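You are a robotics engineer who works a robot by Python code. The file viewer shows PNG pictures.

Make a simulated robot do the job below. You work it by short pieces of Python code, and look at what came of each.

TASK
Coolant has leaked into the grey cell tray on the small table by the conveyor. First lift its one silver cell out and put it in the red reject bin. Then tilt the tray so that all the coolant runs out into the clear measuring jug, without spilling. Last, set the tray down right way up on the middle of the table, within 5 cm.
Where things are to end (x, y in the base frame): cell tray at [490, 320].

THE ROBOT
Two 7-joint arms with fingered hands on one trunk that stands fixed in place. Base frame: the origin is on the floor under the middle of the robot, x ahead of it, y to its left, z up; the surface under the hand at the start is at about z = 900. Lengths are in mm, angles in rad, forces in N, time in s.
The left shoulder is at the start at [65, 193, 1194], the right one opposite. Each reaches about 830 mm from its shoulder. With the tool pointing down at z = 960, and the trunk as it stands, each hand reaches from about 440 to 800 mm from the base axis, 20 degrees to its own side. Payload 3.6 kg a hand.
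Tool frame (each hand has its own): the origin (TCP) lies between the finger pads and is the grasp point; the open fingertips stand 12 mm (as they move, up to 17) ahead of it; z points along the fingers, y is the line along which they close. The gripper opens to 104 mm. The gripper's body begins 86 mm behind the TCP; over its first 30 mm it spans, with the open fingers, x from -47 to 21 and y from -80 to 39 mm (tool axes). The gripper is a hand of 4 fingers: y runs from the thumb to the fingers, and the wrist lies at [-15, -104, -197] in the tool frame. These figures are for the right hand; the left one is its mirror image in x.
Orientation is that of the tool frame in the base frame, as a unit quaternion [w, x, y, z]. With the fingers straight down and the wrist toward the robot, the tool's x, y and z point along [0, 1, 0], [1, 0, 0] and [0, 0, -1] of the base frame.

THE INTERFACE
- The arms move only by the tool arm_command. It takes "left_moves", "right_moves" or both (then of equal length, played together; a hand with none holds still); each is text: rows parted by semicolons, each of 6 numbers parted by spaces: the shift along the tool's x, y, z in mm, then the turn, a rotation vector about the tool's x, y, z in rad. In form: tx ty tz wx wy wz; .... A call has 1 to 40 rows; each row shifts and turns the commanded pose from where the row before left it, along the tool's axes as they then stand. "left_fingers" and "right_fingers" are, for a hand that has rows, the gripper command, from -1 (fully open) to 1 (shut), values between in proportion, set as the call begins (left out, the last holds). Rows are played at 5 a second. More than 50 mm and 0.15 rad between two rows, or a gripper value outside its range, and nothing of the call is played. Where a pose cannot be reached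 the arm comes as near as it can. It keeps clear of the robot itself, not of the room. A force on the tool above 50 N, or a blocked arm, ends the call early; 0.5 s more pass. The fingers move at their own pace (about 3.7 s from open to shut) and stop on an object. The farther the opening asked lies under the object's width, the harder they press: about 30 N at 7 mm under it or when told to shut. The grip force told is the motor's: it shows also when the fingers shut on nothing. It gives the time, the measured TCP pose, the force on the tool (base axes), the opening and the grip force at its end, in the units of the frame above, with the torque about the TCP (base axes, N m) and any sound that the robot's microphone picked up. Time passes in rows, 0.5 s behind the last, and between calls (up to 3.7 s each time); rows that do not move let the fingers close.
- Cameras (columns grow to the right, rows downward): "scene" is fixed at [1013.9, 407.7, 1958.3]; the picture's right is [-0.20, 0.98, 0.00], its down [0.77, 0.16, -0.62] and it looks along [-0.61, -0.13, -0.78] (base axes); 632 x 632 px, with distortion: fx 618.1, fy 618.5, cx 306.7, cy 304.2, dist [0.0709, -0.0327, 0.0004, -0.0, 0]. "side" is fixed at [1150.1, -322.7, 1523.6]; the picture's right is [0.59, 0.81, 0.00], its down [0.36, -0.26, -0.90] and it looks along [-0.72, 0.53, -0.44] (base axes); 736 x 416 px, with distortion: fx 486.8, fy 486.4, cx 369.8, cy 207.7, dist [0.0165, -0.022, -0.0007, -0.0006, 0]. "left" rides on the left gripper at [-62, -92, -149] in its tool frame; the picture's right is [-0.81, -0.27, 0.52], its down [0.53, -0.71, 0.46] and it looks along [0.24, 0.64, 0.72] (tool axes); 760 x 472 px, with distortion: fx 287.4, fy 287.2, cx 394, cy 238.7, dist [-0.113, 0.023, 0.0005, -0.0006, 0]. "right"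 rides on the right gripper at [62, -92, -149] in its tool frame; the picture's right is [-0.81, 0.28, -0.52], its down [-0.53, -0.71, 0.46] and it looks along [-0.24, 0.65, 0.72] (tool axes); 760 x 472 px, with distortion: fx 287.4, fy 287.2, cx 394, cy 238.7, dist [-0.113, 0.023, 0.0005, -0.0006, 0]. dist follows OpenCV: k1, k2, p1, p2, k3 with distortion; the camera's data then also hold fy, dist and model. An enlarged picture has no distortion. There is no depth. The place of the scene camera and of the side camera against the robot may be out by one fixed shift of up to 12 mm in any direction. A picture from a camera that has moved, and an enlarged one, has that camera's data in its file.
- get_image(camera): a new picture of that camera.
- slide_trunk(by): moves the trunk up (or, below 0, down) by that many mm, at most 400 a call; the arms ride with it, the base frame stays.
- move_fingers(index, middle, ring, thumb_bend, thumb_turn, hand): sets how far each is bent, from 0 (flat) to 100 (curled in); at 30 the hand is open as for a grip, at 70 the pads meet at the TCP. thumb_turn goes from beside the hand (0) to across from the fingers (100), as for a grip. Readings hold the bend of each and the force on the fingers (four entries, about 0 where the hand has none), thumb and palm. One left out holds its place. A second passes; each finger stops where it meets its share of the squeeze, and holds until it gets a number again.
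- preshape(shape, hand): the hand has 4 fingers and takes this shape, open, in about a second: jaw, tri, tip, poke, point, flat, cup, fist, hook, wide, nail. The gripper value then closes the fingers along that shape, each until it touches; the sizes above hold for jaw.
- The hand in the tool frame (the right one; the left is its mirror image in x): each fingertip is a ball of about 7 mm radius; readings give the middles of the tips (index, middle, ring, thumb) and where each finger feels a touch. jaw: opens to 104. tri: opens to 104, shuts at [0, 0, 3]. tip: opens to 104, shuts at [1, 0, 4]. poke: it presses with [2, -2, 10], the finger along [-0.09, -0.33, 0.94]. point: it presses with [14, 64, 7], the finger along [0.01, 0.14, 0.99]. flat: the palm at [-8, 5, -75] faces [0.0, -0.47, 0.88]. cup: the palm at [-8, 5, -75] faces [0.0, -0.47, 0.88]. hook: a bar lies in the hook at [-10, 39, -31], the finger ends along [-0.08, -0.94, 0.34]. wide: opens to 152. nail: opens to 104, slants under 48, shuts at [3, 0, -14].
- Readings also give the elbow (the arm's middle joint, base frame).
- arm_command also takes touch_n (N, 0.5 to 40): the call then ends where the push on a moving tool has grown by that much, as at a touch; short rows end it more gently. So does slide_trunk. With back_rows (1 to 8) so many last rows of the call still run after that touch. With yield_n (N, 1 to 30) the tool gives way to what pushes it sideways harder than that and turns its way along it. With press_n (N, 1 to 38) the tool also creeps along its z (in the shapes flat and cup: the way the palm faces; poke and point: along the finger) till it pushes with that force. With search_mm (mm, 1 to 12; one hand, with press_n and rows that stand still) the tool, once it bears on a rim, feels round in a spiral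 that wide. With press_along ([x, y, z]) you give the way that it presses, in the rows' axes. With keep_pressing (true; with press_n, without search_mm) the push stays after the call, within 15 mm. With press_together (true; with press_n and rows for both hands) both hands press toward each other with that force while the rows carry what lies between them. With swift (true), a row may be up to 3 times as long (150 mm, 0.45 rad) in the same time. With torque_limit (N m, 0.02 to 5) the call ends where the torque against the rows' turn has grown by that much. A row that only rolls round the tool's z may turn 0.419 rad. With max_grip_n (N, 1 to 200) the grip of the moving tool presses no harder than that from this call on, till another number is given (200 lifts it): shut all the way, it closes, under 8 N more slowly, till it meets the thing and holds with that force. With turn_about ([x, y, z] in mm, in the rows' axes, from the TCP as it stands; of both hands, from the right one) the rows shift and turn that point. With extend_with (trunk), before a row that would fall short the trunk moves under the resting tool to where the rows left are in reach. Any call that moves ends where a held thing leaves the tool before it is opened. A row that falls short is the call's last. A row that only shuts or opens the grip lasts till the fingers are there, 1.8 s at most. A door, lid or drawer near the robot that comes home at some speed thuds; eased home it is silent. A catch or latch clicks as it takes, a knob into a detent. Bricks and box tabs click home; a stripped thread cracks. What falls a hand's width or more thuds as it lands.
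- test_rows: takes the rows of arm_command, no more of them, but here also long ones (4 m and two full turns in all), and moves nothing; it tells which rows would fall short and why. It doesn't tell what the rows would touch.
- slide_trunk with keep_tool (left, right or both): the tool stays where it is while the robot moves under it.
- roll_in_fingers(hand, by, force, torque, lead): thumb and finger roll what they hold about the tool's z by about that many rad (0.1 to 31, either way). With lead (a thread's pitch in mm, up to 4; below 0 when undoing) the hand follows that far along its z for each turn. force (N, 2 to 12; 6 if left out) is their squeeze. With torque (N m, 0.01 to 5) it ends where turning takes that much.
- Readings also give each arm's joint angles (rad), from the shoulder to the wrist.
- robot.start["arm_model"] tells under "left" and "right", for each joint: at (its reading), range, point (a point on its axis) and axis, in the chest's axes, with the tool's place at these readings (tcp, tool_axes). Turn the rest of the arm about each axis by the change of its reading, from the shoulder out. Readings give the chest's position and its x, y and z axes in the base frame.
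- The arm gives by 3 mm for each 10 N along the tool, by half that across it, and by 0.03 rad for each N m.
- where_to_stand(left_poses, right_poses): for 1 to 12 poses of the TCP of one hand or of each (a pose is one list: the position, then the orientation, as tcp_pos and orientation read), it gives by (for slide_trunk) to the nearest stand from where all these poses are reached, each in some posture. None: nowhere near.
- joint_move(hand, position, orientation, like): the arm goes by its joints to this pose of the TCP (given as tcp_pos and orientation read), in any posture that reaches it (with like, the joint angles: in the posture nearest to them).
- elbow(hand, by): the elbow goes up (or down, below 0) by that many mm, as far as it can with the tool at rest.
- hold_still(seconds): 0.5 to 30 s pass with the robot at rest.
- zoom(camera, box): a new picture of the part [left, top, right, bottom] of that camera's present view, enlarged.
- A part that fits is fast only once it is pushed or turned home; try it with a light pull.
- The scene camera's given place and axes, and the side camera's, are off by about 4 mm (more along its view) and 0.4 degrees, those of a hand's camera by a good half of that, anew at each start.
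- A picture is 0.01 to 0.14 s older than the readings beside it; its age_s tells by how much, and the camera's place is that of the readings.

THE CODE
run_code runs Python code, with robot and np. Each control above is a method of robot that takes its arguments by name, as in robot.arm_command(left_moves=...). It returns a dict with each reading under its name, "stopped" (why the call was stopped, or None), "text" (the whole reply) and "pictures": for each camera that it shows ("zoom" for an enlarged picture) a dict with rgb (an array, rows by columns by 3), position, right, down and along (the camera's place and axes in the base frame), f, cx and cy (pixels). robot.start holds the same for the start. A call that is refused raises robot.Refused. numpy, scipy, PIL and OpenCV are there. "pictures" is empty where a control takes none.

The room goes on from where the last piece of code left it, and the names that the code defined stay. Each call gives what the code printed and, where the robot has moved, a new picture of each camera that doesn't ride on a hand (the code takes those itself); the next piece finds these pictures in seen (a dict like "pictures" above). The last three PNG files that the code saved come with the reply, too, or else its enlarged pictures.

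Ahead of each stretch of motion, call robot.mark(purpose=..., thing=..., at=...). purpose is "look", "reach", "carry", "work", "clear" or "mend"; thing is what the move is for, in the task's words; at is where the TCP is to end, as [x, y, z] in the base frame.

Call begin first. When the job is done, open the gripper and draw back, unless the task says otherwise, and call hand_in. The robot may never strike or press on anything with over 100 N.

Request:
begin()

```text
The code runs in /workdir/runs/start0.
time: 0.0
left_tcp_pos: [333.6, 380.3, 1356.6]
left_orientation: [0.0, 0.707, 0.708, 0.0]
left_force: [0.1, -0.1, -0.6]
left_moment: [0.01, -0.03, 0.01]
left_grip_width: 103.7
left_gripper_force: 0.1
left_shape: jaw
left_bend: [30.0, 30.0, 30.0, 30.0, 97.0]
left_finger forces: [0.0, 0.1, 0.1, 0.0, 0.1, 0.0]
left_fingertips: [[-6.1, 58.0, 3.0], [11.0, 59.5, 4.3], [27.9, 60.0, -1.0], [-0.3, -58.7, 2.8]]
left_joint angles: [0.84, 2.084, 0.442, 1.677, 2.08, -1.649, 0.307]
left_elbow: [26.0, 459.0, 1354.4]
right_tcp_pos: [419.8, 14.1, 1311.8]
right_orientation: [0.001, 0.707, 0.707, 0.0]
right_force: [0.5, -0.4, 0.5]
right_moment: [0.0, -0.02, -0.01]
right_grip_width: 103.8
right_gripper_force: 0.0
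right_shape: jaw
right_bend: [30.0, 30.0, 30.0, 30.0, 97.0]
right_finger forces: [0.1, 0.0, 0.0, 0.0, 0.0, 0.2]
right_fingertips: [[6.0, 58.9, 2.8], [-11.4, 59.2, 4.1], [-28.1, 59.9, 0.5], [-0.2, -59.3, 2.3]]
right_joint angles: [2.627, 0.298, -1.194, 1.674, -1.576, 1.937, -1.777]
right_elbow: [311.7, -257.9, 1376.1]
trunk travel left (down, up): [-426.0, 110.0]
chest position: [47.1, -0.1, 1203.5]
chest axes: [[0.8995, 0.0002, -0.4369], [-0.0002, 1.0, 0.0], [0.4369, 0.0001, 0.8995]]
at 0 s; pictures: scene, side
```

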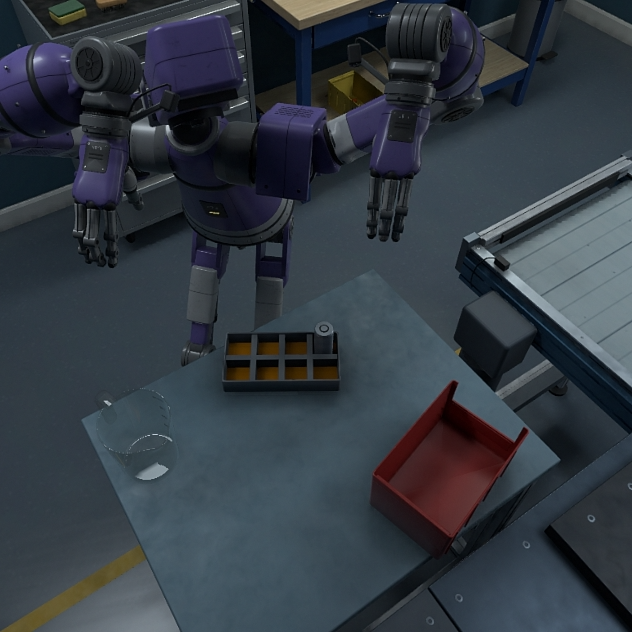

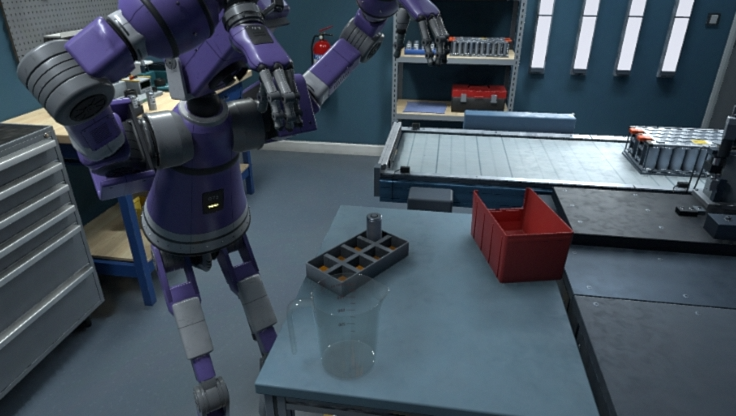

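```python
import numpy as np, cv2
from PIL import Image
print(robot.start.keys())
print({k:v for k,v in robot.start['pictures']['scene'].items() if k!='rgb'})
print({k:v for k,v in robot.start['pictures']['side'].items() if k!='rgb'})
print(robot.start['arm_model'])
z1=robot.zoom(camera='scene',box=[210,290,360,440])
print(z1['text'])
print({k:(v if k!='rgb' else v.shape) for k,v in z1['pictures']['zoom'].items()})
z2=robot.zoom(camera='side',box=[290,190,430,310])
z3=robot.zoom(camera='scene',box=[70,365,210,505])
```

```text
dict_keys(['stopped', 'text', 'time', 'left_tcp_pos', 'left_orientation', 'left_force', 'left_moment', 'left_grip_width', 'left_gripper_force', 'left_shape', 'left_bend', 'left_finger forces', 'left_fingertips', 'left_joint angles', 'left_elbow', 'right_tcp_pos', 'right_orientation', 'right_force', 'right_moment', 'right_grip_width', 'right_gripper_force', 'right_shape', 'right_bend', 'right_finger forces', 'right_fingertips', 'right_joint angles', 'right_elbow', 'trunk travel left (down, up)', 'chest position', 'chest axes', 'pictures', 'arm_model'])
{'position': array([1013.9,  407.7, 1958.3]), 'right': array([-0.2035,  0.9791,  0.    ]), 'down': array([ 0.7672,  0.1594, -0.6212]), 'along': array([-0.6083, -0.1264, -0.7836]), 'f': 618.1, 'cx': 306.7, 'cy': 304.2, 'fy': 618.5, 'dist': array([ 0.0709, -0.0327,  0.0004, -0.    ,  0.    ]), 'model': 'radial', 'age_s': 0.022}
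{'position': array([1150.1, -322.7, 1523.6]), 'right': array([0.5892, 0.808 , 0.    ]), 'down': array([ 0.3573, -0.2606, -0.8969]), 'along': array([-0.7247,  0.5285, -0.4423]), 'f': 486.8, 'cx': 369.8, 'cy': 207.7, 'fy': 486.4, 'dist': array([ 0.0165, -0.022 , -0.0007, -0.0006,  0.    ]), 'model': 'radial', 'age_s': 0.038}
{'left': {'at': [0.83915, 2.08462, 0.44192, 1.67691, 2.07991, -1.64846, 0.307], 'range': [[-1.15192, 2.96706], [-0.40143, 2.56563], [-2.56563, 2.56563], [0.03491, 2.51327], [-2.86234, 2.86234], [-2.00713, 2.00713], [-3.00197, 3.00197]], 'point': [[20.0, 124.6, 0.0], [20.0, 192.6, 0.0], [-14.2, 274.1, 30.7], [-84.6, 458.2, 129.3], [-60.6, 455.0, 222.9], [10.6, 396.0, 395.5], [59.6, 396.1, 370.5]], 'axis': [[0.0, -1.0, 0.0], [0.6681, 0.0, 0.744], [0.3657, -0.8709, -0.3284], [0.8715, 0.4442, -0.2078], [-0.3637, 0.3013, -0.8815], [-0.1375, -0.9533, -0.2691], [-0.8903, -0.0001, 0.4554]], 'slides': [False, False, False, False, False, False, False], 'tcp': [190.7, 381.1, 263.8], 'tool_axes': [[-0.0002, 1.0, 0.0], [0.8995, 0.0002, 0.437], [0.437, 0.0, -0.8995]]}, 'right': {'at': [2.62602, 0.2988, -1.19381, 1.67307, -1.57568, 1.93714, -1.77622], 'range': [[-1.15192, 2.96706], [-0.40143, 2.56563], [-2.56563, 2.56563], [0.03491, 2.51327], [-2.86234, 2.86234], [-2.00713, 2.00713], [-3.00197, 3.00197]], 'point': [[20.0, -124.6, 0.0], [20.0, -192.6, 0.0], [64.1, -220.2, 77.8], [161.6, -258.5, 271.7], [153.3, -180.2, 327.7], [107.7, -1.2, 392.8], [156.7, -1.2, 367.8]], 'axis': [[0.0, -1.0, 0.0], [0.87, 0.0, -0.493], [0.4711, -0.2944, 0.8315], [-0.8624, -0.3518, 0.3641], [-0.2325, 0.914, 0.3326], [-0.4455, 0.2039, -0.8717], [0.8905, 0.0002, -0.4551]], 'slides': [False, False, False, False, False, False, False], 'tcp': [287.9, 13.8, 261.1], 'tool_axes': [[-0.0002, 1.0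, 0.0], [0.8993, 0.0002, 0.4373], [0.4373, 0.0001, -0.8993]]}}
4.22 times; it has an f, cx and cy of its own
{'position': array([1013.9,  407.7, 1958.3]), 'right': array([-0.2035,  0.9791,  0.    ]), 'down': array([ 0.7672,  0.1594, -0.6212]), 'along': array([-0.6083, -0.1264, -0.7836]), 'f': 2608.6, 'cx': 407.3, 'cy': 60.5, 'age_s': 0.022, 'rgb': (632, 632, 3)}
at 0 s; pictures: 002_zoom.png, 003_zoom.png, 004_zoom.png
```

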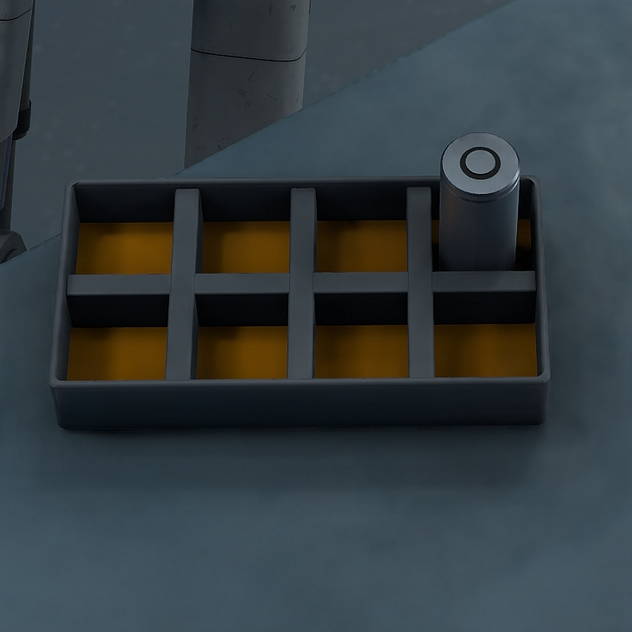

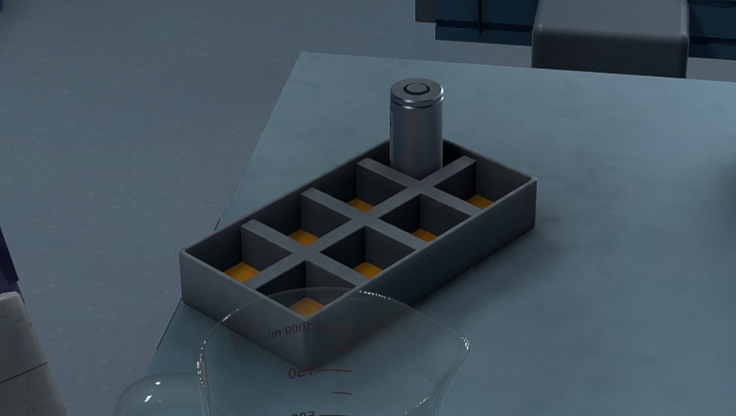

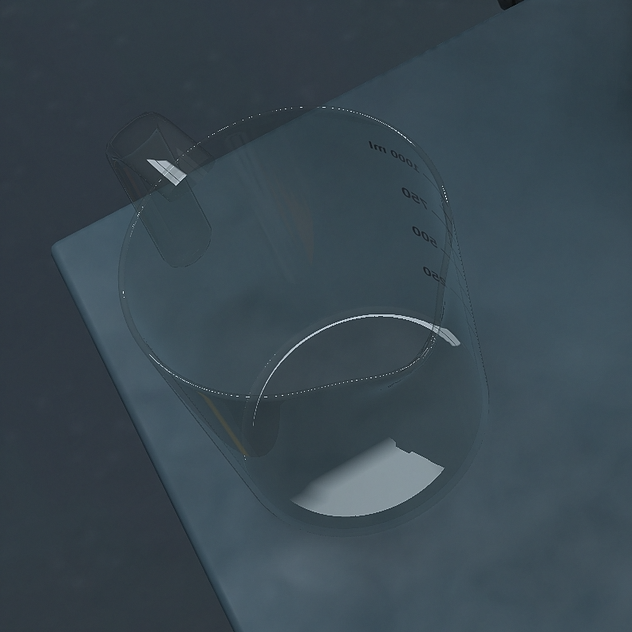

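```python
z4=robot.zoom(camera='side',box=[260,260,440,390])
z5=robot.zoom(camera='side',box=[450,175,600,295])
z6=robot.zoom(camera='scene',box=[355,370,555,570])
def ray(p,u,v):
    fy=p.get('fy',p['f'])
    if 'dist' in p and p['dist'] is not None:
        K=np.array([[p['f'],0,p['cx']],[0,fy,p['cy']],[0,0,1]])
        x,y=cv2.undistortPointsIter(np.array([[[u,v]]],float),K,np.array(p['dist'],float),None,None,(3,100,1e-9))[0,0]
    else:
        x=(u-p['cx'])/p['f']; y=(v-p['cy'])/fy
    d=np.array(p['along'])+x*np.array(p['right'])+y*np.array(p['down'])
    return np.array(p['position'],float),d/np.linalg.norm(d)
def onz(p,u,v,z):
    o,d=ray(p,u,v); return o+d*(z-o[2])/d[2]
def tri(*obs):
    A=np.zeros((3,3));b=np.zeros(3);rs=[]
    for p,u,v in obs:
        o,d=ray(p,u,v);M=np.eye(3)-np.outer(d,d);A+=M;b+=M@o;rs.append((o,M))
    X=np.linalg.solve(A,b)
    return X,[float(np.linalg.norm(M@(X-o))) for o,M in rs]
def proj(p,X):
    X=np.atleast_2d(np.array(X,float))-np.array(p['position'])
    x=X@np.array(p['right']);y=X@np.array(p['down']);z=X@np.array(p['along'])
    x=x/z;y=y/z
    if 'dist' in p and p['dist'] is not None:
        k1,k2,p1,p2,k3=p['dist'];r2=x*x+y*y;s=1+k1*r2+k2*r2**2+k3*r2**3
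        x,y=x*s+2*p1*x*y+p2*(r2+2*x*x),y*s+p1*(r2+2*y*y)+2*p2*x*y
    return np.stack([p['cx']+p['f']*x,p['cy']+p.get('fy',p['f'])*y],1)
np.set_printoptions(precision=3,suppress=True)
Z1,Z2,Z3,Z4,Z5,Z6=[z['pictures']['zoom'] for z in (z1,z2,z3,z4,z5,z6)]
print('cell top',tri((Z1,480,162),(Z2,417,88)))
print('rim A (near robot,-y)',tri((Z1,67,181),(Z2,180,251)))
print('rim B (far,-y)',tri((Z1,50,387),(Z2,304,324)))
print('rim C (far,+y)',tri((Z1,550,382),(Z2,537,178)))
print('bottom B',tri((Z1,58,429),(Z2,305,375)))
print('bottom C',tri((Z1,545,424),(Z2,535,228)))
S=robot.start['pictures']['scene'];D=robot.start['pictures']['side']
print('table',tri((S,373,270),(D,340,205)),tri((S,82,420),(D,256,385)))
```

```text
cell top (array([316.3  , 297.195, 991.6  ]), [1.3182521749527916, 1.3182521749528564])
rim A (near robot,-y) (array([330.443,  99.173, 940.419]), [1.0656775791245372, 1.06567757912455])
rim B (far,-y) (array([439.582, 122.538, 936.115]), [0.5227638882243959, 0.5227638882243762])
rim C (far,+y) (array([392.077, 344.858, 938.402]), [0.4991812911227257, 0.49918129112254184])
bottom B (array([439.561, 122.205, 898.701]), [0.44446812258131474, 0.4444681225812539])
bottom C (array([391.629, 344.367, 898.618]), [1.3393941996110612, 1.3393941996110217])
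table (array([ 61.096, 364.294, 898.148]), [1.1015485756020849, 1.1015485756022174]) (array([ 550.099, -122.553,  895.233]), [1.2687090529760139, 1.268709052975957])
at 0 s; pictures: 005_zoom.png, 006_zoom.png, 007_zoom.png
```

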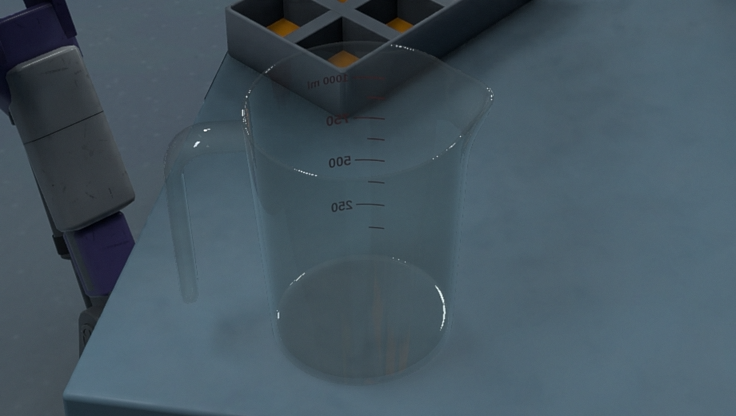

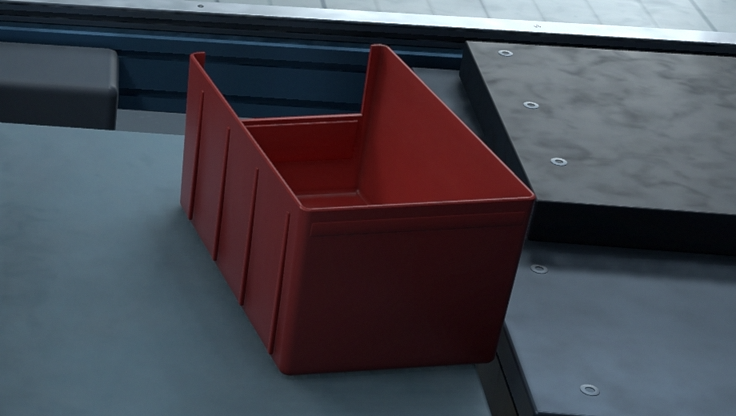

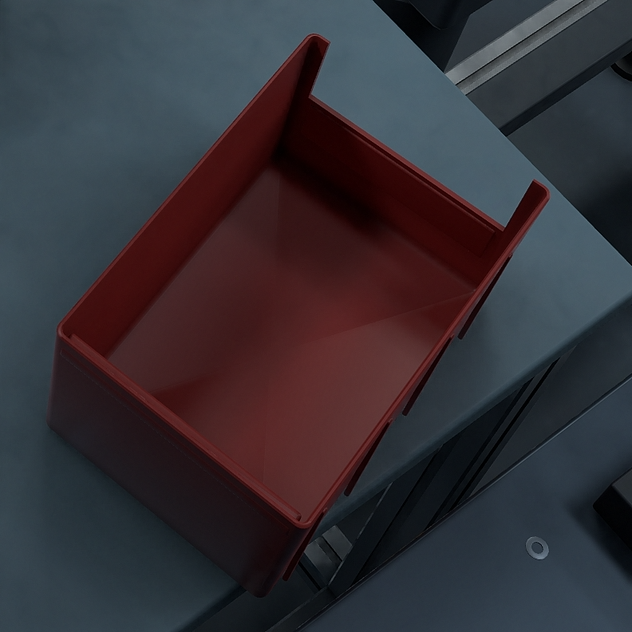

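```python
L0=robot.get_image(camera='left')['pictures']['left'];R0=robot.get_image(camera='right')['pictures']['right']
Image.fromarray(L0['rgb']).save('L0.png');Image.fromarray(R0['rgb']).save('R0.png')
```

```text
at 0 s; pictures: L0.png, R0.png
```

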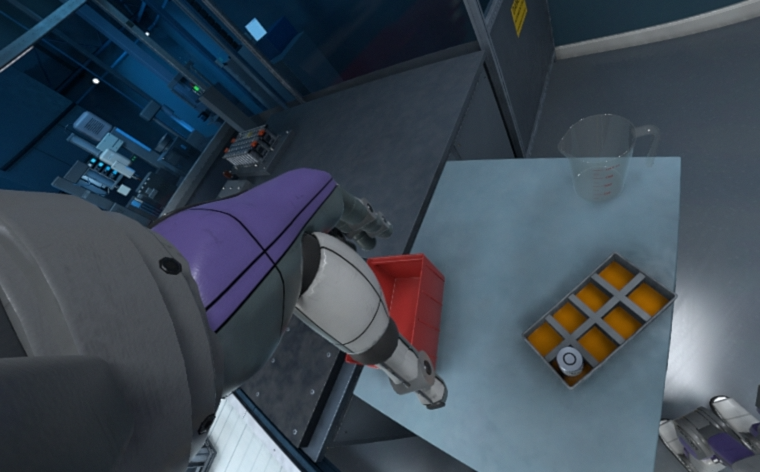

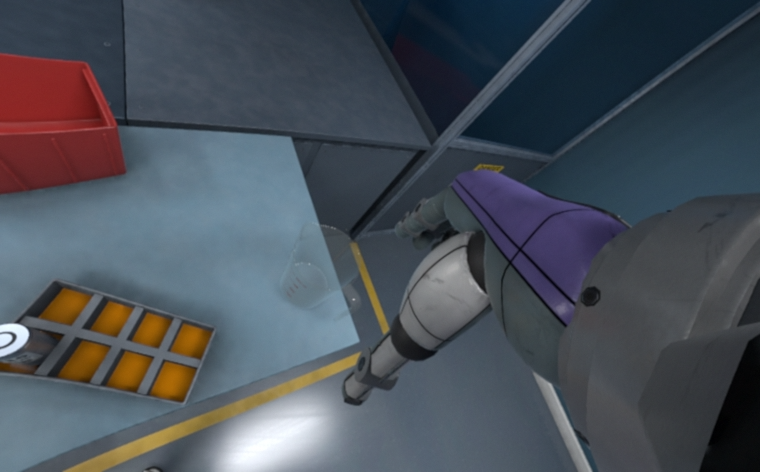

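```python
ZL=robot.zoom(camera='left',box=[500,240,700,400])['pictures']['zoom']
ZR=robot.zoom(camera='right',box=[0,265,240,415])['pictures']['zoom']
ZLj=robot.zoom(camera='left',box=[540,100,690,215])['pictures']['zoom']
```

```text
at 0 s; pictures: 010_zoom.png, 011_zoom.png, 012_zoom.png
```

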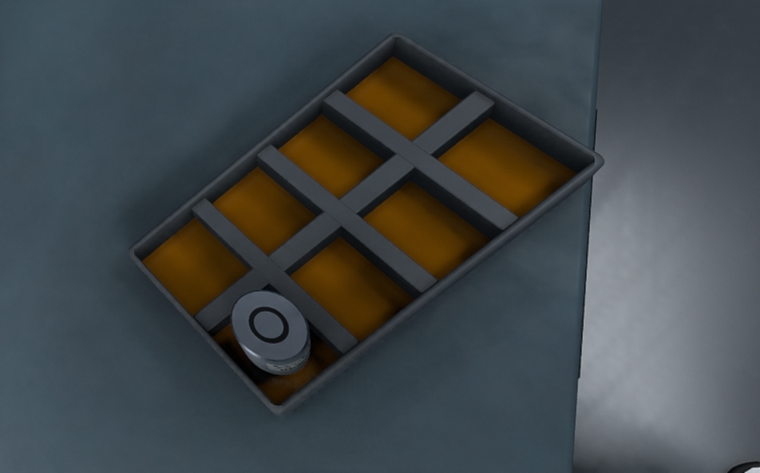

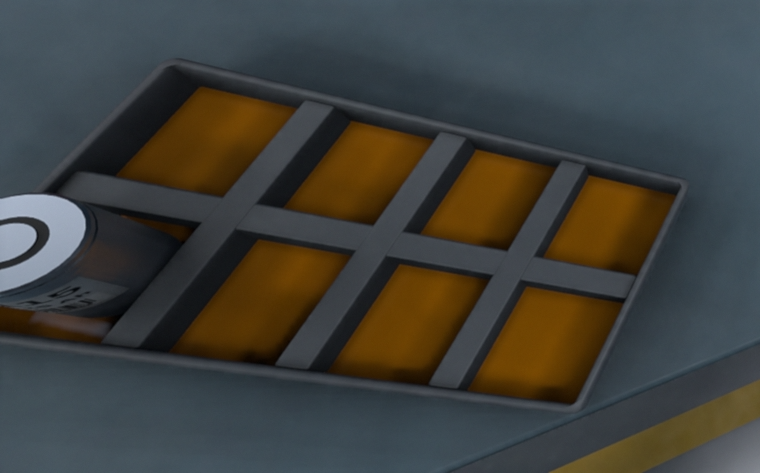

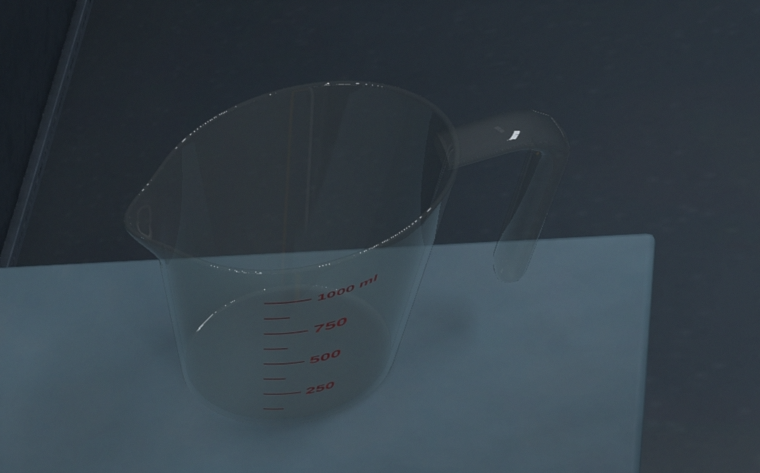

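```python
print('cell top',tri((Z1,480,162),(Z2,417,88),(ZL,268,324)))
A=tri((Z1,67,181),(Z2,180,251),(ZL,604,160),(ZR,578,410));print('A',A)
B=tri((Z1,50,387),(Z2,304,324),(ZL,395,33),(ZR,688,182));print('B',B)
C=tri((Z1,550,382),(Z2,537,178),(ZL,129,252),(ZR,170,59));print('C',C)
E=tri((Z1,539,177),(ZL,279,415));print('E',E)
for nm,u,v in (('A',604,160),('B',395,33),('C',129,252),('E',279,415)): print(nm,onz(ZL,u,v,939))
for nm,u,v in (('A',578,410),('B',688,182),('C',170,59)): print(nm,onz(ZR,u,v,939))
print('LR',tri((ZL,604,160),(ZR,578,410)),tri((ZL,395,33),(ZR,688,182)),tri((ZL,129,252),(ZR,170,59)))
print('spout',tri((Z3,428,362),(Z4,494,95),(ZLj,125,218)))
print('bin',tri((Z6,57,330),(Z5,300,210)),tri((Z6,305,529),(Z5,536,198)),tri((Z6,315,34),(Z5,191,54)),tri((Z6,550,188),(Z5,383,44)))
# liquid level
print('liq corner B',tri((ZL,392,56),(ZR,676,194)),'liq corner C',tri((ZL,142,261),(ZR,201,87)))
# jug rim
rim3=[(310,106),(380,119),(430,165),(449,205),(240,119),(180,158),(141,208),(121,295),(150,357),(210,391),(260,397)]
rim4=[(400,46),(340,41),(270,67),(246,95),(246,130),(280,168),(315,177),(380,175),(440,154)]
rimL=[(340,82),(400,90),(445,120),(455,160),(430,210),(380,246),(325,265),(250,272),(215,267),(200,126),(270,93)]
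from scipy.optimize import least_squares
def res(q):
    r=[]
    for p,pts in ((Z3,rim3),(Z4,rim4),(ZLj,rimL)):
        for u,v in pts:
            X=onz(p,u,v,q[2]); r.append(np.hypot(X[0]-q[0],X[1]-q[1])-q[3])
    return r
s=least_squares(res,[600,20,1040,60]);print(s.x,np.round(s.fun,1))
print('jug base',onz(Z3,365,420,903),onz(Z4,362,318,903))
for u,v in ((373,270),(82,420),(559,459),(180,631)): print(onz(S,u,v,898))
```

```text
cell top (array([306.656, 299.983, 984.02 ]), [4.987523071828766, 4.839272374532249, 4.197155178488333])
A (array([319.078,  99.838, 931.345]), [5.701037938088283, 5.553146902613931, 3.170272410068761, 2.1840456421994165])
B (array([431.873, 123.707, 928.57 ]), [4.602476436039647, 3.910022155398588, 1.8880229759473106, 1.9430922636655152])
C (array([383.573, 347.614, 930.317]), [4.411097643488843, 4.742391316576712, 3.6415668386926234, 0.5641038747978507])
E (array([266.059, 320.546, 920.257]), [2.2284112990007565, 2.228411299000744])
A [314.948 102.276 939.   ]
B [426.486 127.492 939.   ]
C [377.742 347.19  939.   ]
E [265.014 322.661 939.   ]
A [317.041  99.347 939.   ]
B [427.874 122.894 939.   ]
C [382.205 342.733 939.   ]
LR (array([316.416,  99.53 , 931.397]), [0.5109365745827054, 0.5109365745827682]) (array([429.96 , 123.872, 928.318]), [0.010047927430455272, 0.010047927430216343]) (array([382.03 , 348.173, 927.279]), [1.4860884295420604, 1.4860884295418273])
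spout (array([ 626.24 ,   96.888, 1038.752]), [0.942728561416777, 2.8330118352543137, 2.737963877959478])
bin (array([ 599.975,  428.307, 1021.359]), [0.4353674077650554, 0.435367407764978]) (array([ 674.584,  555.537, 1022.027]), [1.467076501047802, 1.4670765010476843]) (array([ 402.346,  544.081, 1022.454]), [1.276533738314316, 1.2765337383141968]) (array([ 473.068,  669.649, 1023.303]), [2.052089119624006, 2.052089119624027])
liq corner B (array([425.897, 127.489, 902.573]), [0.34732606422953405, 0.3473260642295363]) liq corner C (array([380.132, 345.037, 895.335]), [1.1262011641798249, 1.1262011641797598])
[ 591.772   33.303 1038.476   59.444] [-2.  -3.1 -5.  -3.9  0.3  1.1  1.8  3.8  3.9  2.3  1.1  2.6  3.1 -0.9
 -2.6 -3.8 -0.8 -1.8 -2.9 -0.  -1.  -0.2  0.5  1.1  2.7  3.1  2.3  1.3
  1.  -2.  -1.7]
jug base [598.881  34.217 903.   ] [600.234  31.239 903.   ]
[ 62.263 364.842 898.   ]
[ 550.105 -122.081  898.   ]
[446.909 755.064 898.   ]
[851.116 176.855 898.   ]
at 0 s; pictures: none, as the robot has not moved
```

```python
from scipy.spatial.transform import Rotation as Rot
def q2R(q): return Rot.from_quat([q[1],q[2],q[3],q[0]]).as_matrix()
def R2q(R):
    q=Rot.from_matrix(R).as_quat(); return [float(q[3]),float(q[0]),float(q[1]),float(q[2])]
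def tips(r,h): return np.array(r[h+'_tcp_pos'])+np.array(r[h+'_fingertips'])@q2R(r[h+'_orientation']).T
st=robot.start
def overlay(p,pts,name,rad=7,gain=1.6):
    im=np.clip(p['rgb'].astype(float)*gain,0,255).astype(np.uint8).copy()
    for X in np.atleast_2d(pts):
        u,v=proj(p,X)[0]; d=(X-p['position'])@p['along']
        cv2.circle(im,(int(round(u)),int(round(v))),max(1,int(rad*p['f']/d)),(0,255,0),1)
    Image.fromarray(im).save(name)
def zoomat(cam,P,X,half):
    u,v=proj(P,X)[0]; H,W=P['rgb'].shape[:2]
    hw=half*W/H
    l=int(np.clip(u-hw,0,W-2*hw));t=int(np.clip(v-half,0,H-2*half))
    return robot.zoom(camera=cam,box=[l,t,int(l+2*hw),int(t+2*half)])['pictures']['zoom']
c1=zoomat('scene',S,tips(st,'left').mean(0),55);overlay(c1,tips(st,'left'),'c1.png')
c2=zoomat('scene',S,tips(st,'right').mean(0),55);overlay(c2,tips(st,'right'),'c2.png')
c3=robot.zoom(camera='side',box=[210,0,470,147])['pictures']['zoom'];overlay(c3,np.vstack([tips(st,'right'),tips(st,'left')]),'c3.png')
```

```text
at 0 s; pictures: c1.png, c2.png, c3.png
```

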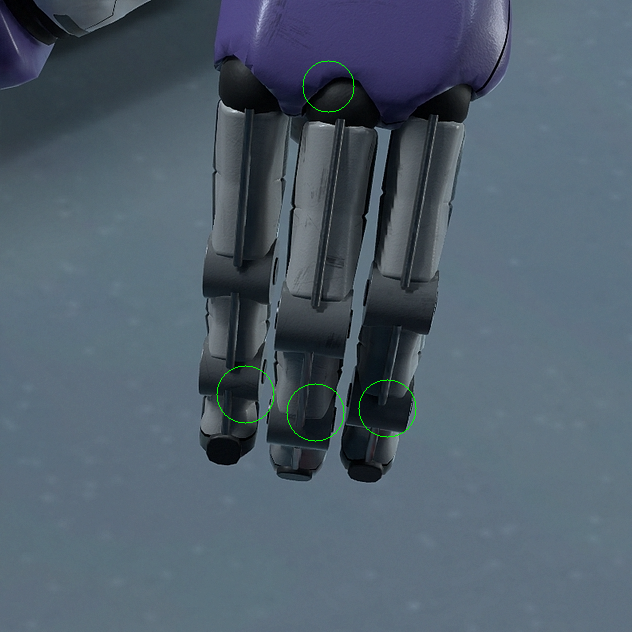

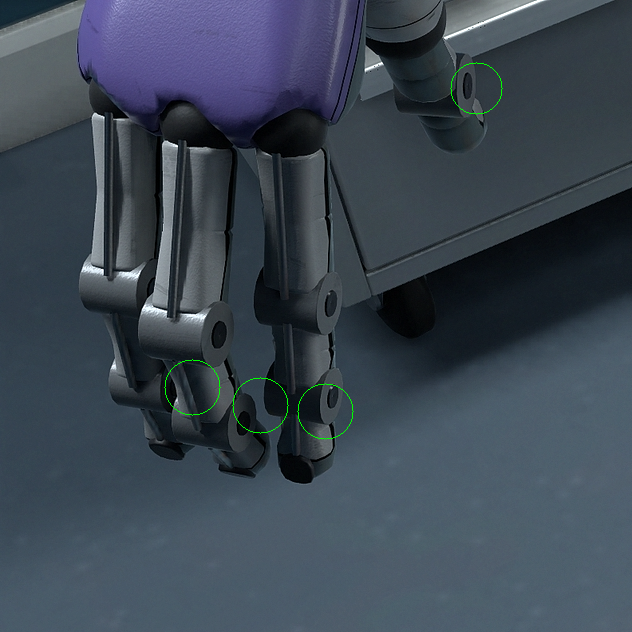

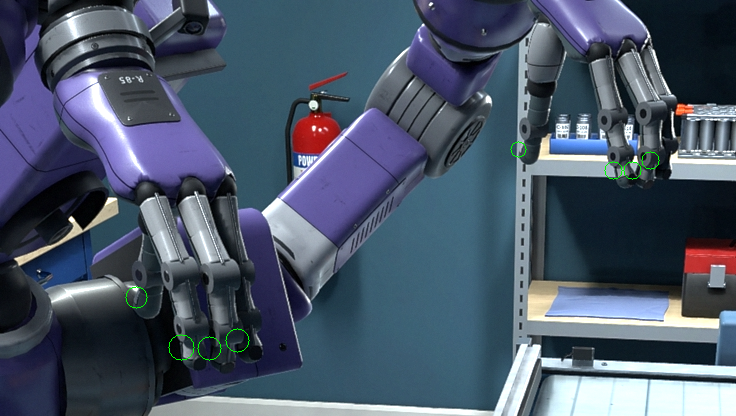

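```python
tl=tips(st,'left');tr=tips(st,'right')
known=[('scene',c1,227,432,tl[0]),('scene',c1,297,452,tl[1]),('scene',c1,366,450,tl[2]),
('scene',c2,305,450,tr[0]),('scene',c2,241,447,tr[1]),('scene',c2,170,430,tr[2]),('scene',c2,458,127,tr[3]),
('side',c3,147,306,tr[3]),('side',c3,194,358,tr[2]),('side',c3,224,358,tr[1]),('side',c3,252,349,tr[0]),
('side',c3,531,156,tl[3]),('side',c3,624,179,tl[0]),('side',c3,645,179,tl[1]),('side',c3,664,168,tl[2])]
pts={'cell':[('scene',Z1,480,162),('side',Z2,417,88),('left',ZL,268,324)],
'A':[('scene',Z1,66,180),('side',Z2,179,251),('left',ZL,605,160),('right',ZR,579,411)],
'B':[('scene',Z1,50,387),('side',Z2,304,324),('left',ZL,395,32),('right',ZR,689,181)],
'C':[('scene',Z1,550,382),('side',Z2,538,178),('left',ZL,128,252),('right',ZR,168,58)],
'E':[('scene',Z1,539,176),('left',ZL,279,416)],
'spout':[('scene',Z3,428,362),('side',Z4,494,95),('left',ZLj,125,218)],
't2':[('scene',Z3,50,246),('side',Z4,62,397),('left',ZLj,654,234),('right',R0,360,342)],
't1':[('scene',S,373,270),('side',Z2,301,52)],
'b1':[('scene',Z6,57,330),('side',Z5,300,210),('left',L0,424,255),('right',R0,116,127)],
'b2':[('scene',Z6,305,529),('side',Z5,536,198),('right',R0,87,62)],
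'b3':[('scene',Z6,315,34),('side',Z5,191,54)],
'b4':[('scene',Z6,550,188),('side',Z5,383,44)],
't3':[('left',L0,447,161),('right',R0,291,137)]}
cams=['scene','side','left','right']
def corr(cam,p,q):
    i=cams.index(cam);t=q[3+6*i:6+6*i];w=q[6+6*i:9+6*i]
    Rc=np.stack([p['right'],p['down'],p['along']],1)
    n=dict(p);n['position']=np.array(p['position'])+Rc@t+(q[:3] if i<2 else 0)
    Rn=Rc@Rot.from_rotvec(w).as_matrix()
    n['right'],n['down'],n['along']=Rn.T
    return n
names=list(pts)
def res(x):
    q=x[:27];r=list(q[:3]/7)
    for i in range(4):
        k=1 if i<2 else .55
        r+=list(q[3+6*i:6+6*i]/(k*np.array([2.5,2.5,4])))+list(q[6+6*i:9+6*i]/(k*0.005))
    for cam,p,u,v,X in known:
        pc=corr(cam,p,q);d=(X-pc['position'])@pc['along'];r+=list((proj(pc,X)[0]-[u,v])*d/p['f']/1.2)
    for j,n in enumerate(names):
        X=x[27+3*j:30+3*j]
        for cam,p,u,v in pts[n]:
            pc=corr(cam,p,q);d=(X-pc['position'])@pc['along'];r+=list((proj(pc,X)[0]-[u,v])*d/p['f']/(2.0 if 'dist' in p or n=='spout' else 0.8))
    return np.array(r)
x0=np.concatenate([np.zeros(27)]+[tri(*[(p,u,v) for c,p,u,v in pts[n]])[0] for n in names])
s=least_squares(res,x0,x_scale='jac');Q=s.x[:27];print(Q[:3],Q[3:].reshape(4,6),np.sqrt(np.mean(s.fun**2)))
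P={n:s.x[27+3*j:30+3*j] for j,n in enumerate(names)}
for n in P: print(n,P[n])
print(np.linalg.norm(P['A']-P['B']),np.linalg.norm(P['C']-P['B']),np.linalg.norm(P['C']-P['E']),np.linalg.norm(P['A']-P['E']))
cZ1,cZ3,cZ6=[corr('scene',z,Q) for z in (Z1,Z3,Z6)];cZ2,cZ4,cZ5=[corr('side',z,Q) for z in (Z2,Z4,Z5)];cZL=corr('left',ZL,Q);cZLj=corr('left',ZLj,Q);cZR=corr('right',ZR,Q)
print('bottom B',tri((cZ1,58,429),(cZ2,305,375)))
print('bottom C',tri((cZ1,545,424),(cZ2,535,228)))
print('liq corner B',tri((cZL,392,56),(cZR,676,194)),'liq corner C',tri((cZL,142,261),(cZR,201,87)))
def res2(q):
    r=[]
    for p,pp in ((cZ3,rim3),(cZ4,rim4),(cZLj,rimL)):
        for u,v in pp:
            X=onz(p,u,v,q[2]); r.append(np.hypot(X[0]-q[0],X[1]-q[1])-q[3])
    return r
s2=least_squares(res2,[600,20,1040,60]);print(s2.x,np.round(s2.fun,1))
print('cell dia',np.linalg.norm(onz(cZ1,441,165,P['cell'][2])-onz(cZ1,520,165,P['cell'][2])),np.linalg.norm(onz(cZ2,391,90,P['cell'][2])-onz(cZ2,444,90,P['cell'][2])))
```

```text
[-7.61  -0.805  5.018] [[ 0.681 -0.057 -0.075  0.001  0.003  0.001]
 [-1.093 -0.611 -0.196 -0.001 -0.001 -0.003]
 [ 0.014 -0.387 -0.91   0.001  0.002  0.003]
 [ 0.183  0.256 -3.675  0.002 -0.003 -0.003]] 0.4960317267565741
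cell [301.056 299.607 990.63 ]
A [313.748  99.882 937.794]
B [426.465 124.216 935.806]
C [378.362 347.165 937.751]
E [263.929 322.565 936.211]
spout [ 617.738   97.252 1044.104]
t2 [ 536.539 -125.074  895.374]
t1 [ 43.554 367.745 896.725]
b1 [ 588.183  430.815 1022.611]
b2 [ 663.99   557.838 1024.54 ]
b3 [ 388.747  547.636 1022.935]
b4 [ 460.423  673.591 1024.491]
t3 [932.856 269.417 894.517]
115.33142864166463 228.08777552652774 117.05761280786206 228.19322401979525
bottom B (array([425.489, 123.451, 897.196]), [0.032479161215929905, 0.03247916121584981])
bottom C (array([377.5  , 347.076, 897.566]), [0.4706657753127887, 0.47066577531277254])
liq corner B (array([421.877, 128.563, 911.068]), [0.1362992167189155, 0.1362992167189004]) liq corner C (array([376.266, 343.176, 905.746]), [0.08668703778074396, 0.08668703778079455])
[ 584.193   33.479 1043.648   59.105] [-0.1  0.  -1.3 -0.3  0.8  0.  -0.3  0.7  0.9  0.  -0.4  0.   1.8  0.1
 -0.2 -0.4  2.5  1.  -1.6 -0.6 -0.4 -0.7 -1.2 -1.4 -0.2  0.4  0.   0.1
  0.4  0.3 -0.1]
cell dia 36.46673849557048 36.8964298366641
at 0 s; pictures: none, as the robot has not moved
```

```python
AM=robot.start['arm_model']
def chest(r): return np.array(r['chest position']),np.array(r['chest axes']).T
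def fk(h,q,ch,full=False):
    m=AM[h];R=np.eye(3);t=np.zeros(3);pts=[];axs=[]
    for i in range(7):
        a=np.array(m['axis'][i]);a=a/np.linalg.norm(a);p=np.array(m['point'][i])
        pts.append(ch[0]+ch[1]@(R@p+t));axs.append(ch[1]@R@a)
        Ri=Rot.from_rotvec(a*(q[i]-m['at'][i])).as_matrix()
        t=R@(p-Ri@p)+t;R=R@Ri
    X=ch[0]+ch[1]@(R@np.array(m['tcp'])+t);Rt=ch[1]@R@np.array(m['tool_axes']).T
    return (X,Rt,np.array(pts),np.array(axs)) if full else (X,Rt)
CH=chest(st)
for h in ('left','right'):
    o=fk(h,st[h+'_joint angles'],CH,True);print(o[0],o[2])
def Rz(a): return Rot.from_rotvec([0,0,a]).as_matrix()
Rdown=np.array([[0,1,0],[1,0,0],[0,0,-1.]]).T
def Rd(deg): return Rz(np.radians(deg))@Rdown
def rows_from(p,R,poses):
    out=[]
    for p2,R2 in poses:
        out.append(np.concatenate([R.T@(np.array(p2)-p),Rot.from_matrix(R.T@R2).as_rotvec()]));p,R=np.array(p2,float),R2
    return np.array(out)
def txt(rows): return '; '.join(' '.join(f'{v:.3f}' if i<3 else f'{v:.5f}' for i,v in enumerate(r)) for r in rows)
def pose(r,h): return np.array(r[h+'_tcp_pos'],float),q2R(r[h+'_orientation'])
for yaw in (-20,0,12,30,50,70,102):
    p,R=pose(st,'left')
    rows=rows_from(p,R,[([301,300,1080],Rd(yaw)),([301,300,972],Rd(yaw)),([301,300,1130],Rd(yaw)),([525,552,1130],Rd(yaw)),([525,552,975],Rd(yaw))])
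    print(yaw,robot.test_rows(left_moves=txt(rows))['text'])
for h in ('left','right'):
    p,R=pose(st,h)
    rows=rows_from(p,R,[([346,215,1020],Rd(12.4)),([346,215,915],Rd(12.4))])
    print(h,robot.test_rows(**{h+'_moves':txt(rows)})['text'])
    print(robot.where_to_stand(**{h+'_poses':[[346,215,915]+R2q(Rd(12.4))]})['text'])
```

```text
[ 333.604  381.084 1357.538] [[  65.065  124.504 1194.762]
 [  65.051  192.504 1194.762]
 [  47.668  274.029 1237.257]
 [  27.325  458.197 1356.584]
 [  89.741  455.027 1430.348]
 [ 229.078  396.076 1554.646]
 [ 262.246  396.155 1510.762]]
[ 419.812   14.079 1312.687] [[  65.115 -124.696 1194.762]
 [  65.129 -192.696 1194.762]
 [ 138.761 -220.208 1245.56 ]
 [ 311.084 -258.294 1377.558]
 [ 327.907 -179.906 1431.485]
 [ 314.981   -0.832 1509.739]
 [ 348.203   -0.831 1465.895]]
-20 left hand would fall short: row 1, 2, 3 (row 1: joint 4 at its end (1 is at the shoulder); short by 19.0 mm and 0.017 rad; another posture of the arm reaches the last pose; with extend_with the robot looks for a place from which the rows are in reach)
left fingertips at the last pose, as now bent (base frame): [[577.0, 527.0, 972.0], [584.0, 543.0, 971.0], [591.0, 558.0, 975.0], [470.0, 573.0, 973.0]]
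0 left hand would fall short: row 1, 2, 3 (row 1: joint 4, 6 at its end (1 is at the shoulder); short by 58.0 mm and 0.0 rad; another posture of the arm reaches the last pose; with extend_with the robot looks for a place from which the rows are in reach)
left fingertips at the last pose, as now bent (base frame): [[583.0, 546.0, 972.0], [584.0, 563.0, 971.0], [585.0, 580.0, 975.0], [466.0, 553.0, 973.0]]
12 left hand would fall short: row 1, 2, 3 (row 1: joint 4, 6 at its end (1 is at the shoulder); short by 72.0 mm and 0.052 rad; another posture of the arm reaches the last pose; with extend_with the robot looks for a place from which the rows are in reach)
left fingertips at the last pose, as now bent (base frame): [[583.0, 559.0, 972.0], [581.0, 575.0, 971.0], [578.0, 592.0, 975.0], [467.0, 540.0, 973.0]]
30 left hand would fall short: row 1, 2, 3 (row 1: joint 4 at its end (1 is at the shoulder); short by 84.0 mm and 0.157 rad; another posture of the arm reaches the last pose; with extend_with the robot looks for a place from which the rows are in reach)
left fingertips at the last pose, as now bent (base frame): [[578.0, 576.0, 972.0], [571.0, 591.0, 971.0], [563.0, 607.0, 975.0], [474.0, 523.0, 973.0]]
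50 left hand would fall short: row 1, 2, 3 (row 1: joint 4 at its end (1 is at the shoulder); short by 89.0 mm and 0.262 rad; another posture of the arm reaches the last pose; with extend_with the robot looks for a place from which the rows are in reach)
left fingertips at the last pose, as now bent (base frame): [[567.0, 593.0, 972.0], [555.0, 605.0, 971.0], [542.0, 616.0, 975.0], [487.0, 507.0, 973.0]]
70 left hand would fall short: row 1, 2, 3 (row 1: joint 4 at its end (1 is at the shoulder); short by 84.0 mm and 0.367 rad; another posture of the arm reaches the last pose; with extend_with the robot looks for a place from which the rows are in reach)
left fingertips at the last pose, as now bent (base frame): [[551.0, 605.0, 972.0], [535.0, 612.0, 971.0], [519.0, 618.0, 975.0], [505.0, 497.0, 973.0]]
102 left hand would fall short: row 2 (row 2: joint 2, 4, 7 at its end (1 is at the shoulder); short by 26.0 mm and 0.0 rad; another posture of the arm reaches the last pose; with extend_with the robot looks for a place from which the rows are in reach)
left fingertips at the last pose, as now bent (base frame): [[519.0, 610.0, 972.0], [502.0, 608.0, 971.0], [485.0, 605.0, 975.0], [537.0, 495.0, 973.0]]
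left left hand would fall short: row 1, 2 (row 1: joint 4 at its end (1 is at the shoulder); short by 137.0 mm and 0.07 rad; the last pose is in reach with the trunk moved by 100.0 mm; with extend_with the robot looks for a place from which the rows are in reach)
left fingertips at the last pose, as now bent (base frame): [[404.0, 222.0, 912.0], [401.0, 239.0, 911.0], [398.0, 256.0, 915.0], [288.0, 203.0, 913.0]]
by: 100.0
right right hand would fall short: row 1, 2 (row 1: the arm would meet the robot's body; short by 305.0 mm and 0.175 rad; another posture of the arm reaches the last pose; with extend_with the robot looks for a place from which the rows are in reach)
right fingertips at the last pose, as now bent (base frame): [[401.0, 234.0, 913.0], [405.0, 217.0, 911.0], [409.0, 201.0, 915.0], [288.0, 203.0, 914.0]]
by: 0.0
at 0 s; pictures: scene, side
```

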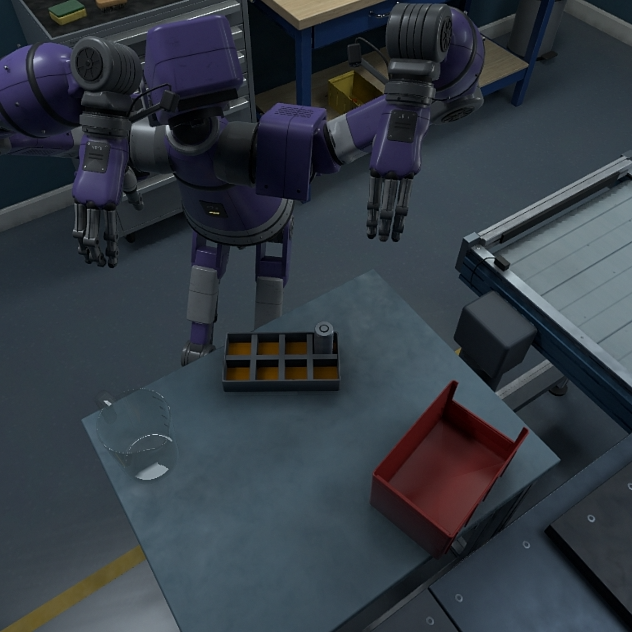

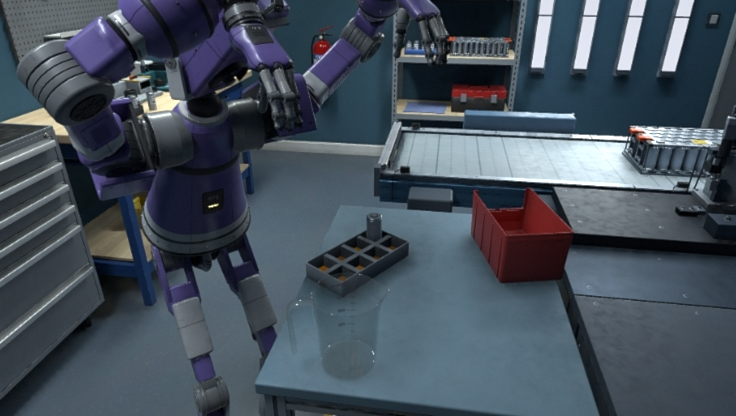

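```python
def ik(h,p,R,q0,ch,it=100):
    q=np.array(q0,float);rg=np.array(AM[h]['range'])
    for k in range(it):
        X,Rt,pp,ax=fk(h,q,ch,True)
        e=np.concatenate([(p-X)/300,Rot.from_matrix(R@Rt.T).as_rotvec()])
        if np.linalg.norm(e)<1e-3: break
        J=np.vstack([np.cross(ax,X-pp).T/300,ax.T])
        dq=J.T@np.linalg.solve(J@J.T+1e-3*np.eye(6),e)
        dq*=min(1,0.3/np.abs(dq).max());q=np.clip(q+dq,rg[:,0],rg[:,1])
    return q,np.linalg.norm(e)
def margin(h,q):
    rg=np.array(AM[h]['range']);return np.minimum(q-rg[:,0],rg[:,1]-q)
def trial(h,poses,r=None):
    p,R=pose(r or st,h)
    t=robot.test_rows(**{h+'_moves':txt(rows_from(p,R,poses))})['text']
    return t.split('\n')[0]
for yaw in (-45,-60,-78,-90):
  for y2 in (-30,-60):
    print(yaw,y2,trial('left',[([301,300,1080],Rd(yaw)),([301,300,972],Rd(yaw)),([301,300,1130],Rd(yaw)),([525,552,1130],Rd(y2)),([525,552,975],Rd(y2)),([525,552,1150],Rd(y2))]))
for mid in ([420,60,1150],[420,100,1130],[440,120,1150],[400,30,1080],[460,150,1100]):
    print(mid,trial('right',[(mid,Rd(6)),([346,215,1010],Rd(12.4)),([346,215,915],Rd(12.4))]))
q=st['right_joint angles']
for p,y in (([420,60,1150],6),([346,215,1010],12.4),([346,215,915],12.4)):
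    q,e=ik('right',np.array(p,float),Rd(y),q,CH);print(q,e,fk('right',q,CH,True)[2][[3,5]].round())
```

```text
-45 -30 every row is in reach
-45 -60 left hand would fall short: row 4, 5, 6 (row 4: the arm is stretched; short by 32.0 mm and 0.017 rad; no clear posture reaches the last pose from here; it does with the tool turned by [0.506, -0.14, 0.0] rad about the base axes; with extend_with the robot looks for a place from which the rows are in reach)
-60 -30 every row is in reach
-60 -60 left hand would fall short: row 4, 5, 6 (row 4: the arm is stretched; short by 35.0 mm and 0.0 rad; no clear posture reaches the last pose from here; it does with the tool turned by [0.506, -0.14, 0.0] rad about the base axes; with extend_with the robot looks for a place from which the rows are in reach)
-78 -30 every row is in reach
-78 -60 left hand would fall short: row 4, 5, 6 (row 4: the arm is stretched; short by 40.0 mm and 0.035 rad; no clear posture reaches the last pose from here; it does with the tool turned by [0.506, -0.14, 0.0] rad about the base axes; with extend_with the robot looks for a place from which the rows are in reach)
-90 -30 every row is in reach
-90 -60 left hand would fall short: row 4, 5, 6 (row 4: the arm is stretched; short by 41.0 mm and 0.07 rad; no clear posture reaches the last pose from here; it does with the tool turned by [0.506, -0.14, 0.0] rad about the base axes; with extend_with the robot looks for a place from which the rows are in reach)
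[420, 60, 1150] every row is in reach
[420, 100, 1130] every row is in reach
[440, 120, 1150] every row is in reach
[400, 30, 1080] every row is in reach
[460, 150, 1100] every row is in reach
[ 2.362  0.274 -1.372  2.007 -1.8    1.73  -1.548] 0.00035970763705844215 [[ 354. -250. 1303.]
 [ 318.   34. 1347.]]
[ 2.196 -0.248 -1.632  1.828 -2.052  1.619 -1.267] 0.0007370375669239845 [[ 356.  -88. 1244.]
 [ 247.  178. 1207.]]
[ 2.051 -0.287 -1.851  1.792 -2.224  1.512 -1.167] 0.0009119882626016391 [[ 357.  -77. 1195.]
 [ 247.  178. 1112.]]
at 0 s; pictures: scene, side
```

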